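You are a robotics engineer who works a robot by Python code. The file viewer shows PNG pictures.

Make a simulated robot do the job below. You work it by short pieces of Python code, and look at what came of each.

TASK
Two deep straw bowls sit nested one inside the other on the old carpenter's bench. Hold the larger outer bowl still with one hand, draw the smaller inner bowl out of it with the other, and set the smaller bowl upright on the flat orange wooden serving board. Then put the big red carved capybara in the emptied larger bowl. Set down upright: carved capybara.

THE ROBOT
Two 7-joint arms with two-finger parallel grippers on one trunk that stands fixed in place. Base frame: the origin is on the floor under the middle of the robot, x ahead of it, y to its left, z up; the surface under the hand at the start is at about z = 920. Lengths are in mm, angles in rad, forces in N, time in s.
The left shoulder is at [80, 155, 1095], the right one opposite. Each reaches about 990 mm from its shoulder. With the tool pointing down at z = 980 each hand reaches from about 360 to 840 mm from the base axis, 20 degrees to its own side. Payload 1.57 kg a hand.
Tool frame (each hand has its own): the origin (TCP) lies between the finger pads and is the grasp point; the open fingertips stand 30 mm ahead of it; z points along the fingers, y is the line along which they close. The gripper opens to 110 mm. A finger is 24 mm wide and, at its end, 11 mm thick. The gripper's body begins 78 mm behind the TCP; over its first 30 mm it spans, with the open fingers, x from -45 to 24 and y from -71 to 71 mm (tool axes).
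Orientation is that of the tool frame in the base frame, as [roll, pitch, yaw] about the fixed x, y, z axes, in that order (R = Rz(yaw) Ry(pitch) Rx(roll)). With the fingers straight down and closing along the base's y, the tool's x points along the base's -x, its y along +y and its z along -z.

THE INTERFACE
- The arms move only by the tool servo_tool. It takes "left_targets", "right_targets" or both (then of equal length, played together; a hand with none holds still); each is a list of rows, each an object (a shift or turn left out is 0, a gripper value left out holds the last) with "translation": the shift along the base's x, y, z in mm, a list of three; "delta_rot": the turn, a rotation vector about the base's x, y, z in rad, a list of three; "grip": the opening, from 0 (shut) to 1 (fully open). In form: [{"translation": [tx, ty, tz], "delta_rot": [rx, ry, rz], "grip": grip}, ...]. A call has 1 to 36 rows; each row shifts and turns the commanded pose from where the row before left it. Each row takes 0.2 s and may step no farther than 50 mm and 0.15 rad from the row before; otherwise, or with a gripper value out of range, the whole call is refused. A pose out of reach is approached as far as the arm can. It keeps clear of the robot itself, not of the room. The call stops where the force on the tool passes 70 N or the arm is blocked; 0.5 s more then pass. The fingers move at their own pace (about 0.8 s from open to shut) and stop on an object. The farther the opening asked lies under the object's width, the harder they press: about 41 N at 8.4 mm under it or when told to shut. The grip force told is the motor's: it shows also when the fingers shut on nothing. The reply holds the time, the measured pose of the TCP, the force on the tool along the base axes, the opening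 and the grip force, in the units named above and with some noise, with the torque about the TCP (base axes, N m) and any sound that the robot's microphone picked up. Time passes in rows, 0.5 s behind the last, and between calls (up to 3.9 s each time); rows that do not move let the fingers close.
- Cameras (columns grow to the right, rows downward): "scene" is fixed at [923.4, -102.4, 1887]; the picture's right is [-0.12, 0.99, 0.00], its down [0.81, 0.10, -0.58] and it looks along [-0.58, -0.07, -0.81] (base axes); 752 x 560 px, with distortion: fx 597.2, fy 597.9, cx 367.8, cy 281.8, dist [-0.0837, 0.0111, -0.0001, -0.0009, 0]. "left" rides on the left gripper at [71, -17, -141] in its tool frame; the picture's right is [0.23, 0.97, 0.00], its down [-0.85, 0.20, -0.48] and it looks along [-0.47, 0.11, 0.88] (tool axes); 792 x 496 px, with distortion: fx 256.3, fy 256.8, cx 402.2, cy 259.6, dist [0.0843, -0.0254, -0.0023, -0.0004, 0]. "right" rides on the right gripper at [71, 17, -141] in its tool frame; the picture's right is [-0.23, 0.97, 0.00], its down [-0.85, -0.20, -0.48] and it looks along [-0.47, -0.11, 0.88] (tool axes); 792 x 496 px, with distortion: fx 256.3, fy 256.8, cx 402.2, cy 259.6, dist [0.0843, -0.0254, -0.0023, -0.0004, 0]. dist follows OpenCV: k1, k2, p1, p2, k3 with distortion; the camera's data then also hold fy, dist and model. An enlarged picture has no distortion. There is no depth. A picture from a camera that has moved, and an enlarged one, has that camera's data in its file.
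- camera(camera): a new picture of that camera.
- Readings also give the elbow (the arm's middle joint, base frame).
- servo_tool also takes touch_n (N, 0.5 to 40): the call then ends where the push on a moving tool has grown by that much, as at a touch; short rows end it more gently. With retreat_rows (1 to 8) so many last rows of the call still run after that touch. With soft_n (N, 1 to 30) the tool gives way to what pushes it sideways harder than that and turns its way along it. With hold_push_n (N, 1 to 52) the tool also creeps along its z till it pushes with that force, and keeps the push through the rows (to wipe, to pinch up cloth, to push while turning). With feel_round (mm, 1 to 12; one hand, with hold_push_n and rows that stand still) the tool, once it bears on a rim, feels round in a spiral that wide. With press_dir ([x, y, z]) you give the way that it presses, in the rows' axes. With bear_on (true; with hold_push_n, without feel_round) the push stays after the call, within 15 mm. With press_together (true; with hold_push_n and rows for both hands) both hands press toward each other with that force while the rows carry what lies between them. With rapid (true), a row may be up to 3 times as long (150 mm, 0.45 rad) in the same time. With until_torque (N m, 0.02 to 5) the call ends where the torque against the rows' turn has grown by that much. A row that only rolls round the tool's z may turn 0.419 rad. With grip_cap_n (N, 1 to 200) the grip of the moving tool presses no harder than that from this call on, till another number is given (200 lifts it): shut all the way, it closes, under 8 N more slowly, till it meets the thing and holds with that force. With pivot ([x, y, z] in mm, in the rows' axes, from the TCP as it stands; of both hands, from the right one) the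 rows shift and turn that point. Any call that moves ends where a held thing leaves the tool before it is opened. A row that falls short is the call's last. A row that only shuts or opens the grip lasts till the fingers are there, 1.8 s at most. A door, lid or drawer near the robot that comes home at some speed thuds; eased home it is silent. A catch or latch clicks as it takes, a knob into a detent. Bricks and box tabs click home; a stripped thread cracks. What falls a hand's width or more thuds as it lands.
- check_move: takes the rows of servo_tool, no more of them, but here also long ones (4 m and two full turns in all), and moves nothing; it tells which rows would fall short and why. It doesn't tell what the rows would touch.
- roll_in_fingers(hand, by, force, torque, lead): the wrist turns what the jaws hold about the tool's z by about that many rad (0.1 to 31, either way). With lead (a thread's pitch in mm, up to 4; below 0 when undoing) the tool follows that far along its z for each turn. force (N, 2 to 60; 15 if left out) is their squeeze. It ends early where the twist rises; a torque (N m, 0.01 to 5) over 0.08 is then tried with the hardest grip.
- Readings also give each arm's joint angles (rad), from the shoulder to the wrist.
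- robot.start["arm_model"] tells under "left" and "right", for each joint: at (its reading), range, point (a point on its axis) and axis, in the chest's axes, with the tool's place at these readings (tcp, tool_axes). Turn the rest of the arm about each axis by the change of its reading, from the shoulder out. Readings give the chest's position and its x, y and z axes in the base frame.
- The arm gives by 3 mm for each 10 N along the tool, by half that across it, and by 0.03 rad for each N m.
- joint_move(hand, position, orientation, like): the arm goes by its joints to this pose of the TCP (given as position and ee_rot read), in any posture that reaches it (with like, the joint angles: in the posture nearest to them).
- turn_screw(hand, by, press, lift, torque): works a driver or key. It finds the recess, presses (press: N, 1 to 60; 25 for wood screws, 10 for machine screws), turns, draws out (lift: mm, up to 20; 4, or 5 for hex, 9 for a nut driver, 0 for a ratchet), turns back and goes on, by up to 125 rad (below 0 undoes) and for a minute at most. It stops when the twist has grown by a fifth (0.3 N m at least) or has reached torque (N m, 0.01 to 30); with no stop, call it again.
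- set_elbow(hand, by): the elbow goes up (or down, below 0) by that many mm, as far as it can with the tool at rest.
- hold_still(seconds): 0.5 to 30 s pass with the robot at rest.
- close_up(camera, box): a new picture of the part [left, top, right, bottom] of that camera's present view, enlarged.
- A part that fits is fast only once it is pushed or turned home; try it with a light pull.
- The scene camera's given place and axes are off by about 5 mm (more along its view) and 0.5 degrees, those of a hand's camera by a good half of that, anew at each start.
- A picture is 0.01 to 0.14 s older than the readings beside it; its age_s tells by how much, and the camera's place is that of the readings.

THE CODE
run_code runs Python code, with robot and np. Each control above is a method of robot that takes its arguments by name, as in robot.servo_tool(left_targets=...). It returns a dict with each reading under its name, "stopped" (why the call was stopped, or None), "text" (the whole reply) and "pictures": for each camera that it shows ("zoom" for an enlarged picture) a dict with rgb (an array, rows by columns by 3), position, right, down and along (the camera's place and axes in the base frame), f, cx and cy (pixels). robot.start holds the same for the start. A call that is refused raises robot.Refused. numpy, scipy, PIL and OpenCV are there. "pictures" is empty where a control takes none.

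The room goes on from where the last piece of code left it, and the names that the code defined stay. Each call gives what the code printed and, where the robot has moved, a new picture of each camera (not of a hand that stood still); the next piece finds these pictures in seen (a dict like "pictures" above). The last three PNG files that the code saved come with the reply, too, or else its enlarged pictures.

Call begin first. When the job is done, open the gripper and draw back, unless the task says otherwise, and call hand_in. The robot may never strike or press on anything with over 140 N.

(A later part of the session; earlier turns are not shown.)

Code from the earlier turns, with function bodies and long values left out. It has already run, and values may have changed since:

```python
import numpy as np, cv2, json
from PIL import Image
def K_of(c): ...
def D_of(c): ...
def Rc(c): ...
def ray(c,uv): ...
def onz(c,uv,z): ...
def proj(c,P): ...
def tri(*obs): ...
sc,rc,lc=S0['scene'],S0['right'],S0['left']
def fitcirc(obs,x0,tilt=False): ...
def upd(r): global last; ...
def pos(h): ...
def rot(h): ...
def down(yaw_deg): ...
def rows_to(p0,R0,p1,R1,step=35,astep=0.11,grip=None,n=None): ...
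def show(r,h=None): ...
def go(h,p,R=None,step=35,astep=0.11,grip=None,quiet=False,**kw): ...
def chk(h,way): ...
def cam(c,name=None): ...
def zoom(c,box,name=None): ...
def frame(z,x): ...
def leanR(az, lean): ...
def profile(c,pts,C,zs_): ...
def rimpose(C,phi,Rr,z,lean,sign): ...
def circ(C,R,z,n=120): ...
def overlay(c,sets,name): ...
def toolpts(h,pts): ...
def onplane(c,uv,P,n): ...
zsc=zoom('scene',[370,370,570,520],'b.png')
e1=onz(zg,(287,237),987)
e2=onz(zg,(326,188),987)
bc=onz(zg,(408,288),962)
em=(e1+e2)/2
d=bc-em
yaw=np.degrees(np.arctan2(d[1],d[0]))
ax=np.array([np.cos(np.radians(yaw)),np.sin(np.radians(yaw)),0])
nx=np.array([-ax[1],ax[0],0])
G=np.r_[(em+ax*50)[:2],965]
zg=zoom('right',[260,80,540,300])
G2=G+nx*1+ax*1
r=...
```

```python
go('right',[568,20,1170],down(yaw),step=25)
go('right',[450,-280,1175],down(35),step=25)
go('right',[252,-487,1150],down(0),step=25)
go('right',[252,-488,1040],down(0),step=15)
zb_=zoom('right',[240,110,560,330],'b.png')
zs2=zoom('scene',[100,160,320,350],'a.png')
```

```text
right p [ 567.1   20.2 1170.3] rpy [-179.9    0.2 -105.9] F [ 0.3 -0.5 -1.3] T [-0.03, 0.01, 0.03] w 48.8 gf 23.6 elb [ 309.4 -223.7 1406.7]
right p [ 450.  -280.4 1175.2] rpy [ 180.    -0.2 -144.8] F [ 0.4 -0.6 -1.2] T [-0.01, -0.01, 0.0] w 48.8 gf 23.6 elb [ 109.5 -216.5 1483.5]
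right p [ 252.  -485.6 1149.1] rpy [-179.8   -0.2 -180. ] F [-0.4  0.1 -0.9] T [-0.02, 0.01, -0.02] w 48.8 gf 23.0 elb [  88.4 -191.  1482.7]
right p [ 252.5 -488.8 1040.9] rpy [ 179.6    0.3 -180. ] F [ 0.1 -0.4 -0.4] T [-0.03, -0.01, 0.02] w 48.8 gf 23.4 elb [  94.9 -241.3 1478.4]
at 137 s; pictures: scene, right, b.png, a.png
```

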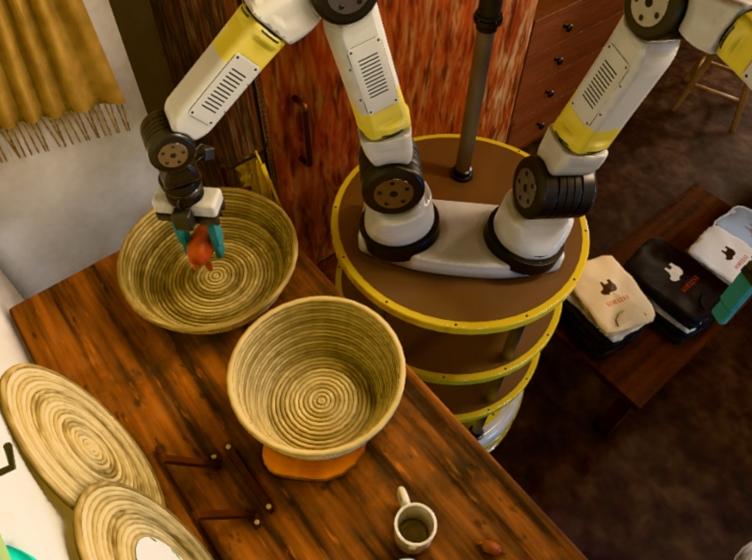

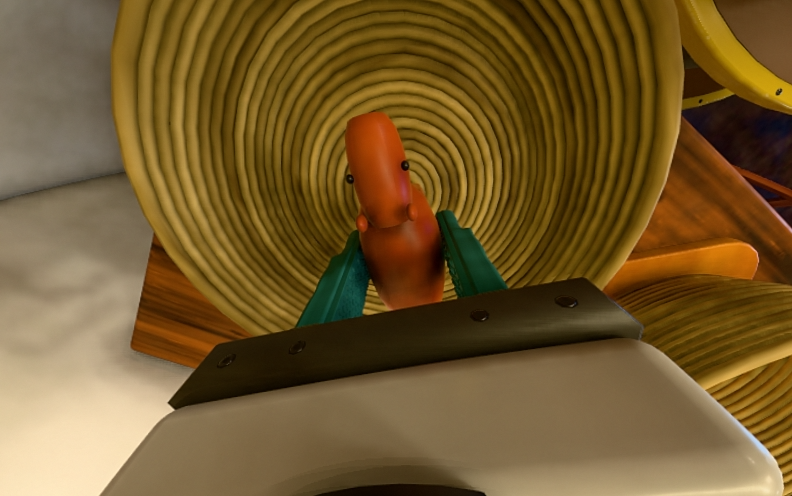

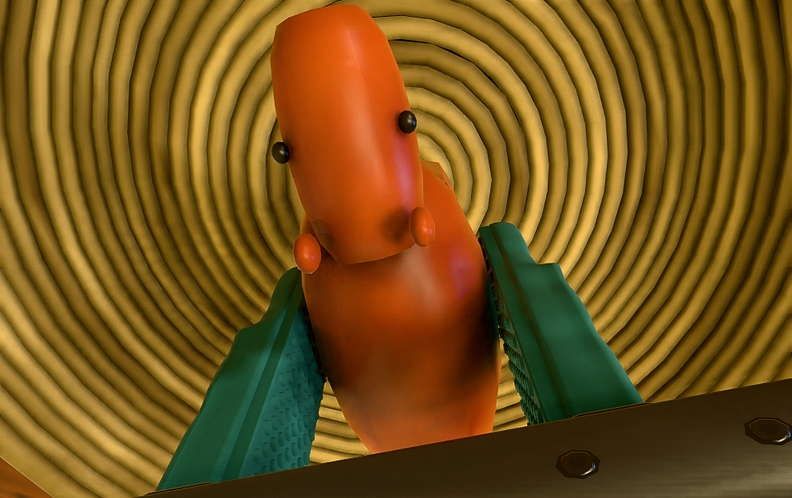

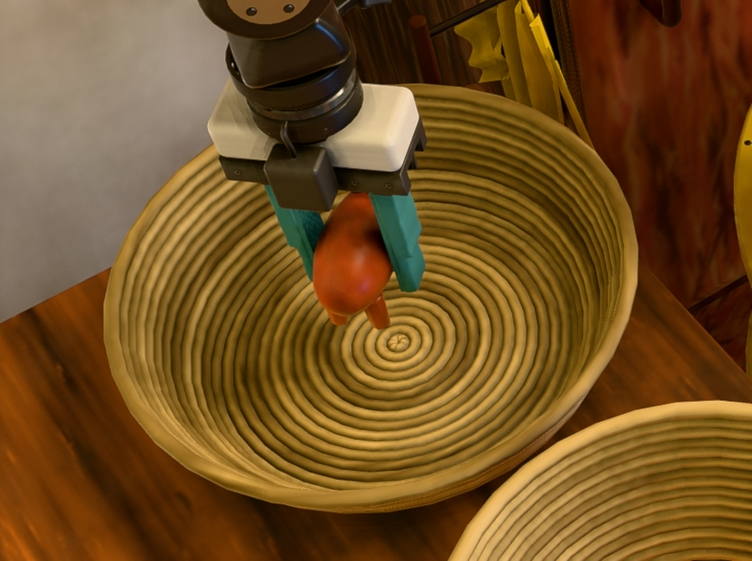

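```python
go('right',[252,-488,988],down(0),step=5,touch_n=3)
for k in range(22):
    r=upd(robot.servo_tool(right_targets=[{'translation':[0,0,-1.3]}]+[{}]*3))
    print(np.array(r['right_position']),np.array(r['right_force']),r['right_ft_torque'])
    if r['right_force'][2]>0.8: break
zb_=zoom('right',[240,110,560,330],'b.png')
```

```text
right p [ 251.9 -489.7  987.9] rpy [-179.9   -0.2  179.9] F [-0.1  0.3 -1. ] T [0.0, 0.01, -0.02] w 48.8 gf 23.3 elb [ 104.7 -276.2 1472.3]
[ 252.8 -488.1  986.4] [-0.4 -0.3 -0.8] [-0.04, -0.04, 0.0]
[ 252.7 -488.1  985.5] [-0.1  0.  -1.1] [0.01, -0.03, -0.01]
[ 251.6 -488.4  984.8] [-0.3 -0.7 -1.8] [0.01, -0.01, -0.01]
[ 251.5 -487.9  982. ] [-0.8 -0.5 -1.6] [0.01, -0.02, 0.01]
[ 252.5 -486.9  980.9] [ 0.6  0.4 -1.4] [0.01, -0.02, -0.03]
[ 252.2 -488.3  979.9] [-0.4  1.  -1.1] [0.03, -0.01, 0.01]
[ 252.1 -489.2  978.6] [ 0.  -0.9 -0.8] [-0.03, -0.01, 0.0]
[ 254.1 -488.3  978. ] [ 0.  -0.2 -1.8] [-0.01, -0.03, -0.04]
[ 253.5 -488.4  976.3] [ 1.2  0.3 -1.3] [0.01, 0.0, 0.0]
[ 253.2 -488.4  975.2] [ 1.1 -0.5 -2.2] [-0.03, -0.01, 0.01]
[ 253.3 -488.8  974.8] [-0.2 -0.6 -0.6] [0.01, 0.03, -0.01]
[ 253.1 -488.5  974.6] [-1.3 -0.5  5.7] [-0.02, 0.05, 0.0]
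at 150 s; pictures: scene, right, b.png
```

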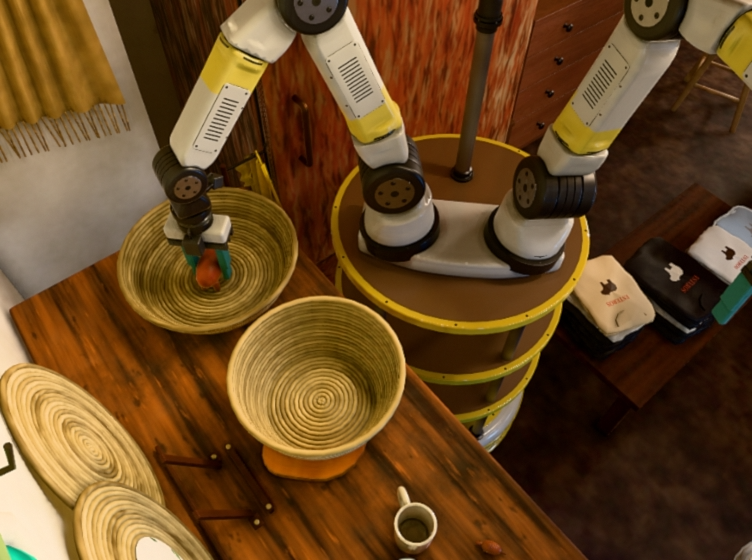

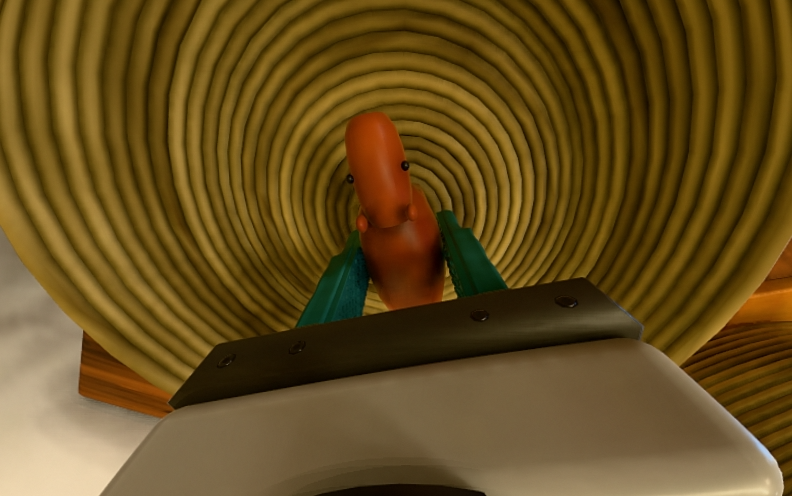

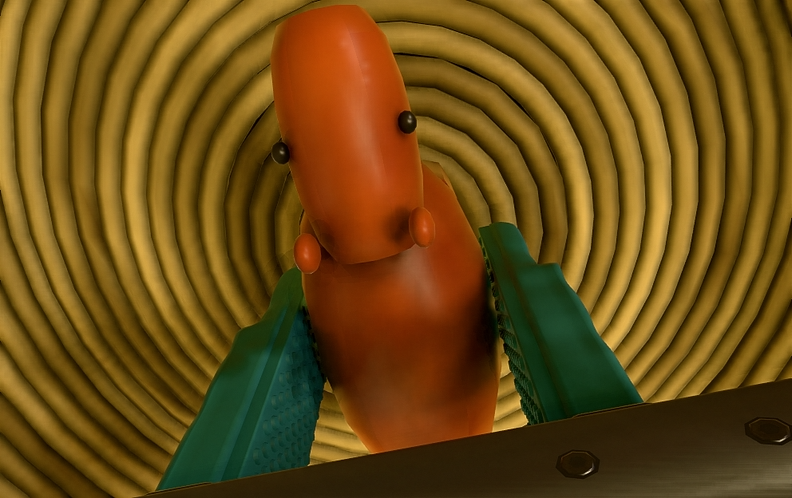

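```python
r=upd(robot.servo_tool(right_targets=[{'translation':[0,0,0.7]}]+[{}]*3));show(r,'right')
r=upd(robot.servo_tool(right_targets=[{'grip':0.48},{'grip':0.53},{'grip':0.6},{'grip':0.7},{'grip':0.82},{},{}]));show(r,'right')
zb_=zoom('right',[240,110,560,330],'b.png')
```

```text
right p [ 251.8 -488.2  972.6] rpy [-179.8   -0.3 -180. ] F [ 0.7 -1.3  1.3] T [-0.06, 0.03, 0.0] w 48.8 gf 23.1 elb [ 107.2 -286.5 1463.8]
right p [ 251.  -486.5  973.2] rpy [-180.    -0.1 -180. ] F [-0.3  1.7 -0.4] T [-0.02, 0.0, 0.02] w 90.0 gf 0.0 elb [ 106.6 -286.2 1466.3]
at 154 s; pictures: scene, right, b.png
```

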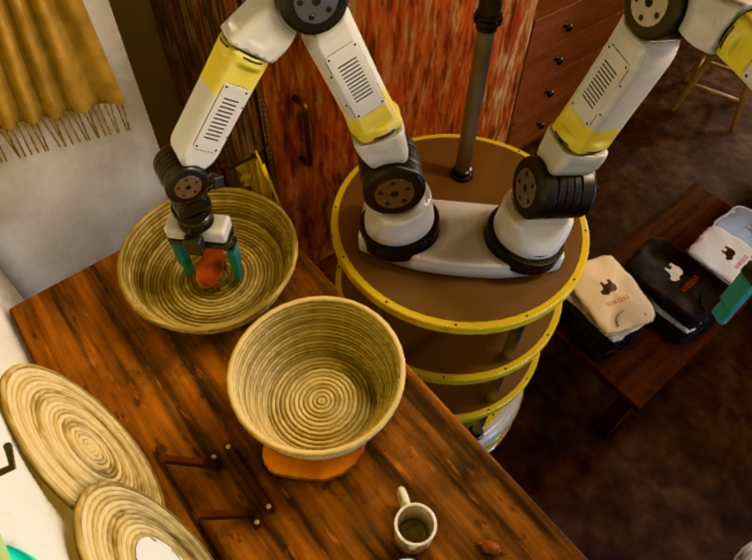

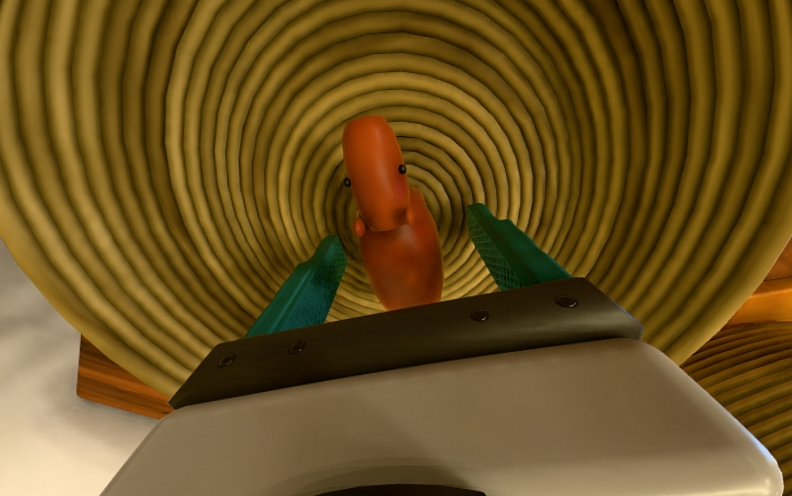

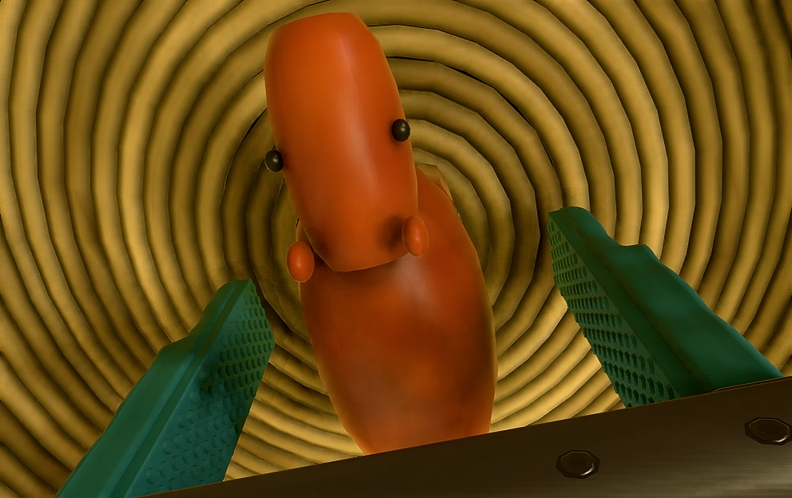

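```python
go('right',[252,-488,1060],down(0),step=12)
go('right',[252,-488,1200],down(0),step=30,grip=1.0)
go('right',[150,-590,1220],down(0),step=30)
upd(robot.hold_still(seconds=3))
f1=zoom('scene',[100,170,460,500],'a.png')
f2=zoom('right',[340,100,700,330],'b.png')
fs=cam('scene')
Image.fromarray((fs['rgb']*0.5+sc['rgb']*0.5).astype(np.uint8)).save('c.png')
print('small bowl centre',onz(f1,(449,386),940))
```

```text
right p [ 253.5 -488.6 1059.6] rpy [-180.    -0.1 -180. ] F [1.1 0.4 0. ] T [-0.02, -0.01, 0.02] w 90.0 gf 0.1 elb [  94.8 -231.3 1480. ]
right p [ 251.3 -489.2 1200.8] rpy [-180.    -0.1 -180. ] F [-0.6  0.1 -0.6] T [0.0, 0.0, 0.01] w 110.1 gf 0.1 elb [  86.3 -181.5 1489.9]
right p [ 150.5 -590.2 1217.9] rpy [ 180.     0.1 -179.9] F [-0.5  0.9 -0.8] T [0.04, -0.05, 0.01] w 110.1 gf 0.0 elb [  86.3 -246.9 1478.3]
small bowl centre [ 503.7 -234.   940. ]
at 162 s; pictures: scene, right, a.png, b.png, c.png
```

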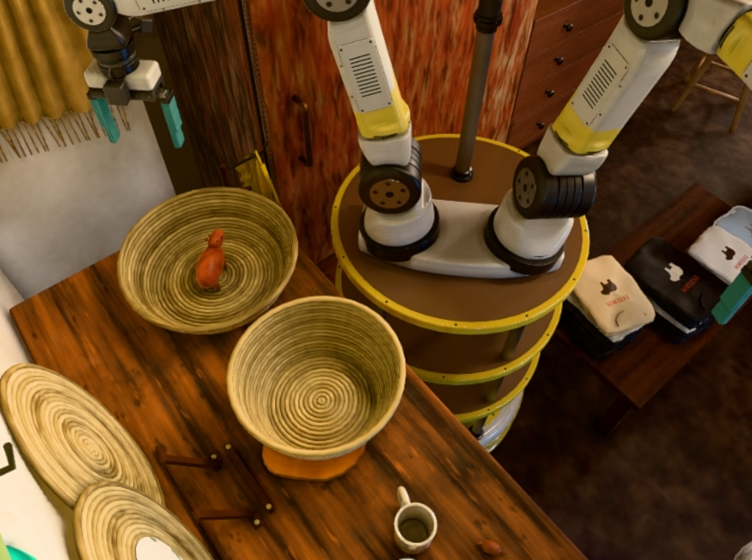

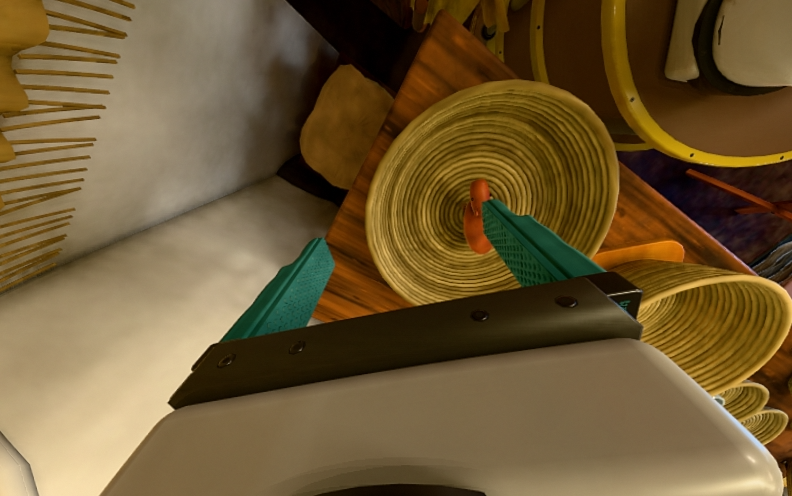

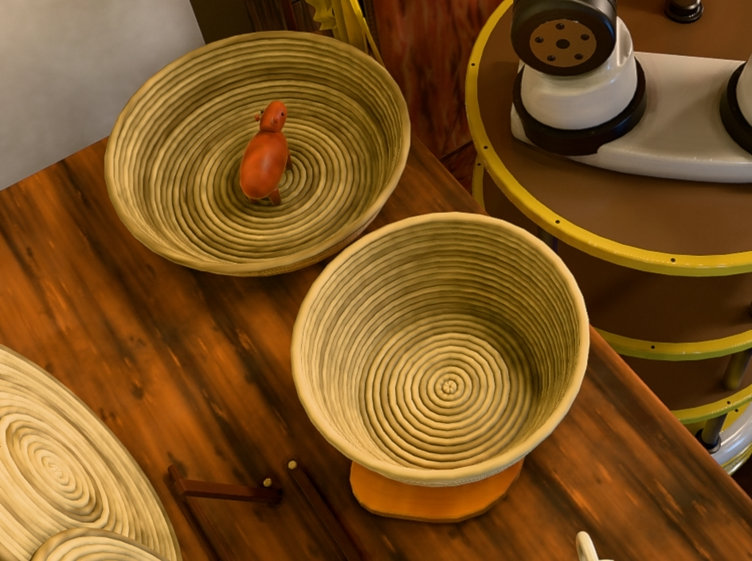

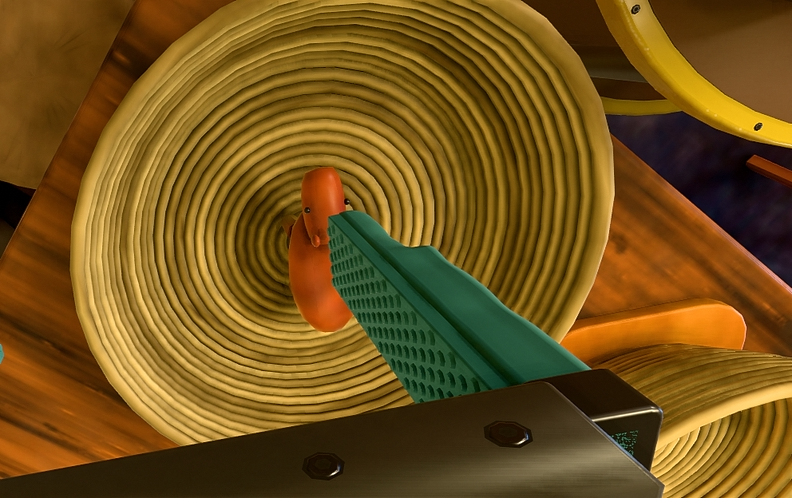

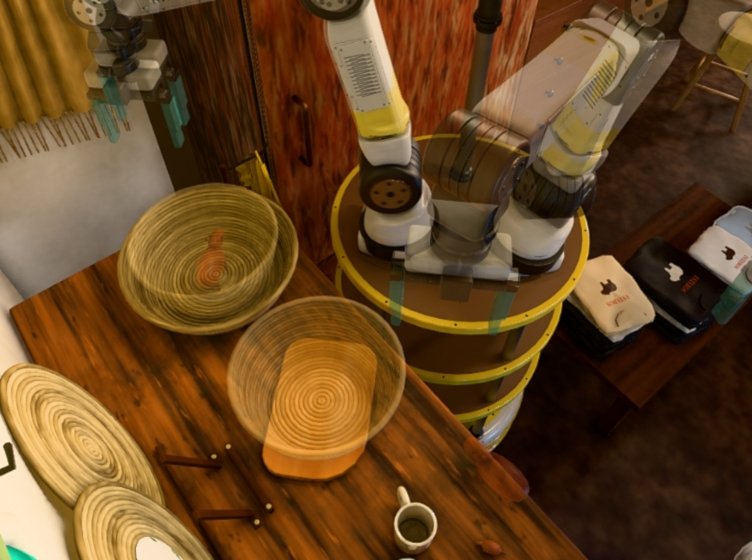

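Request:
hand_in()

```text
Handed in.
```

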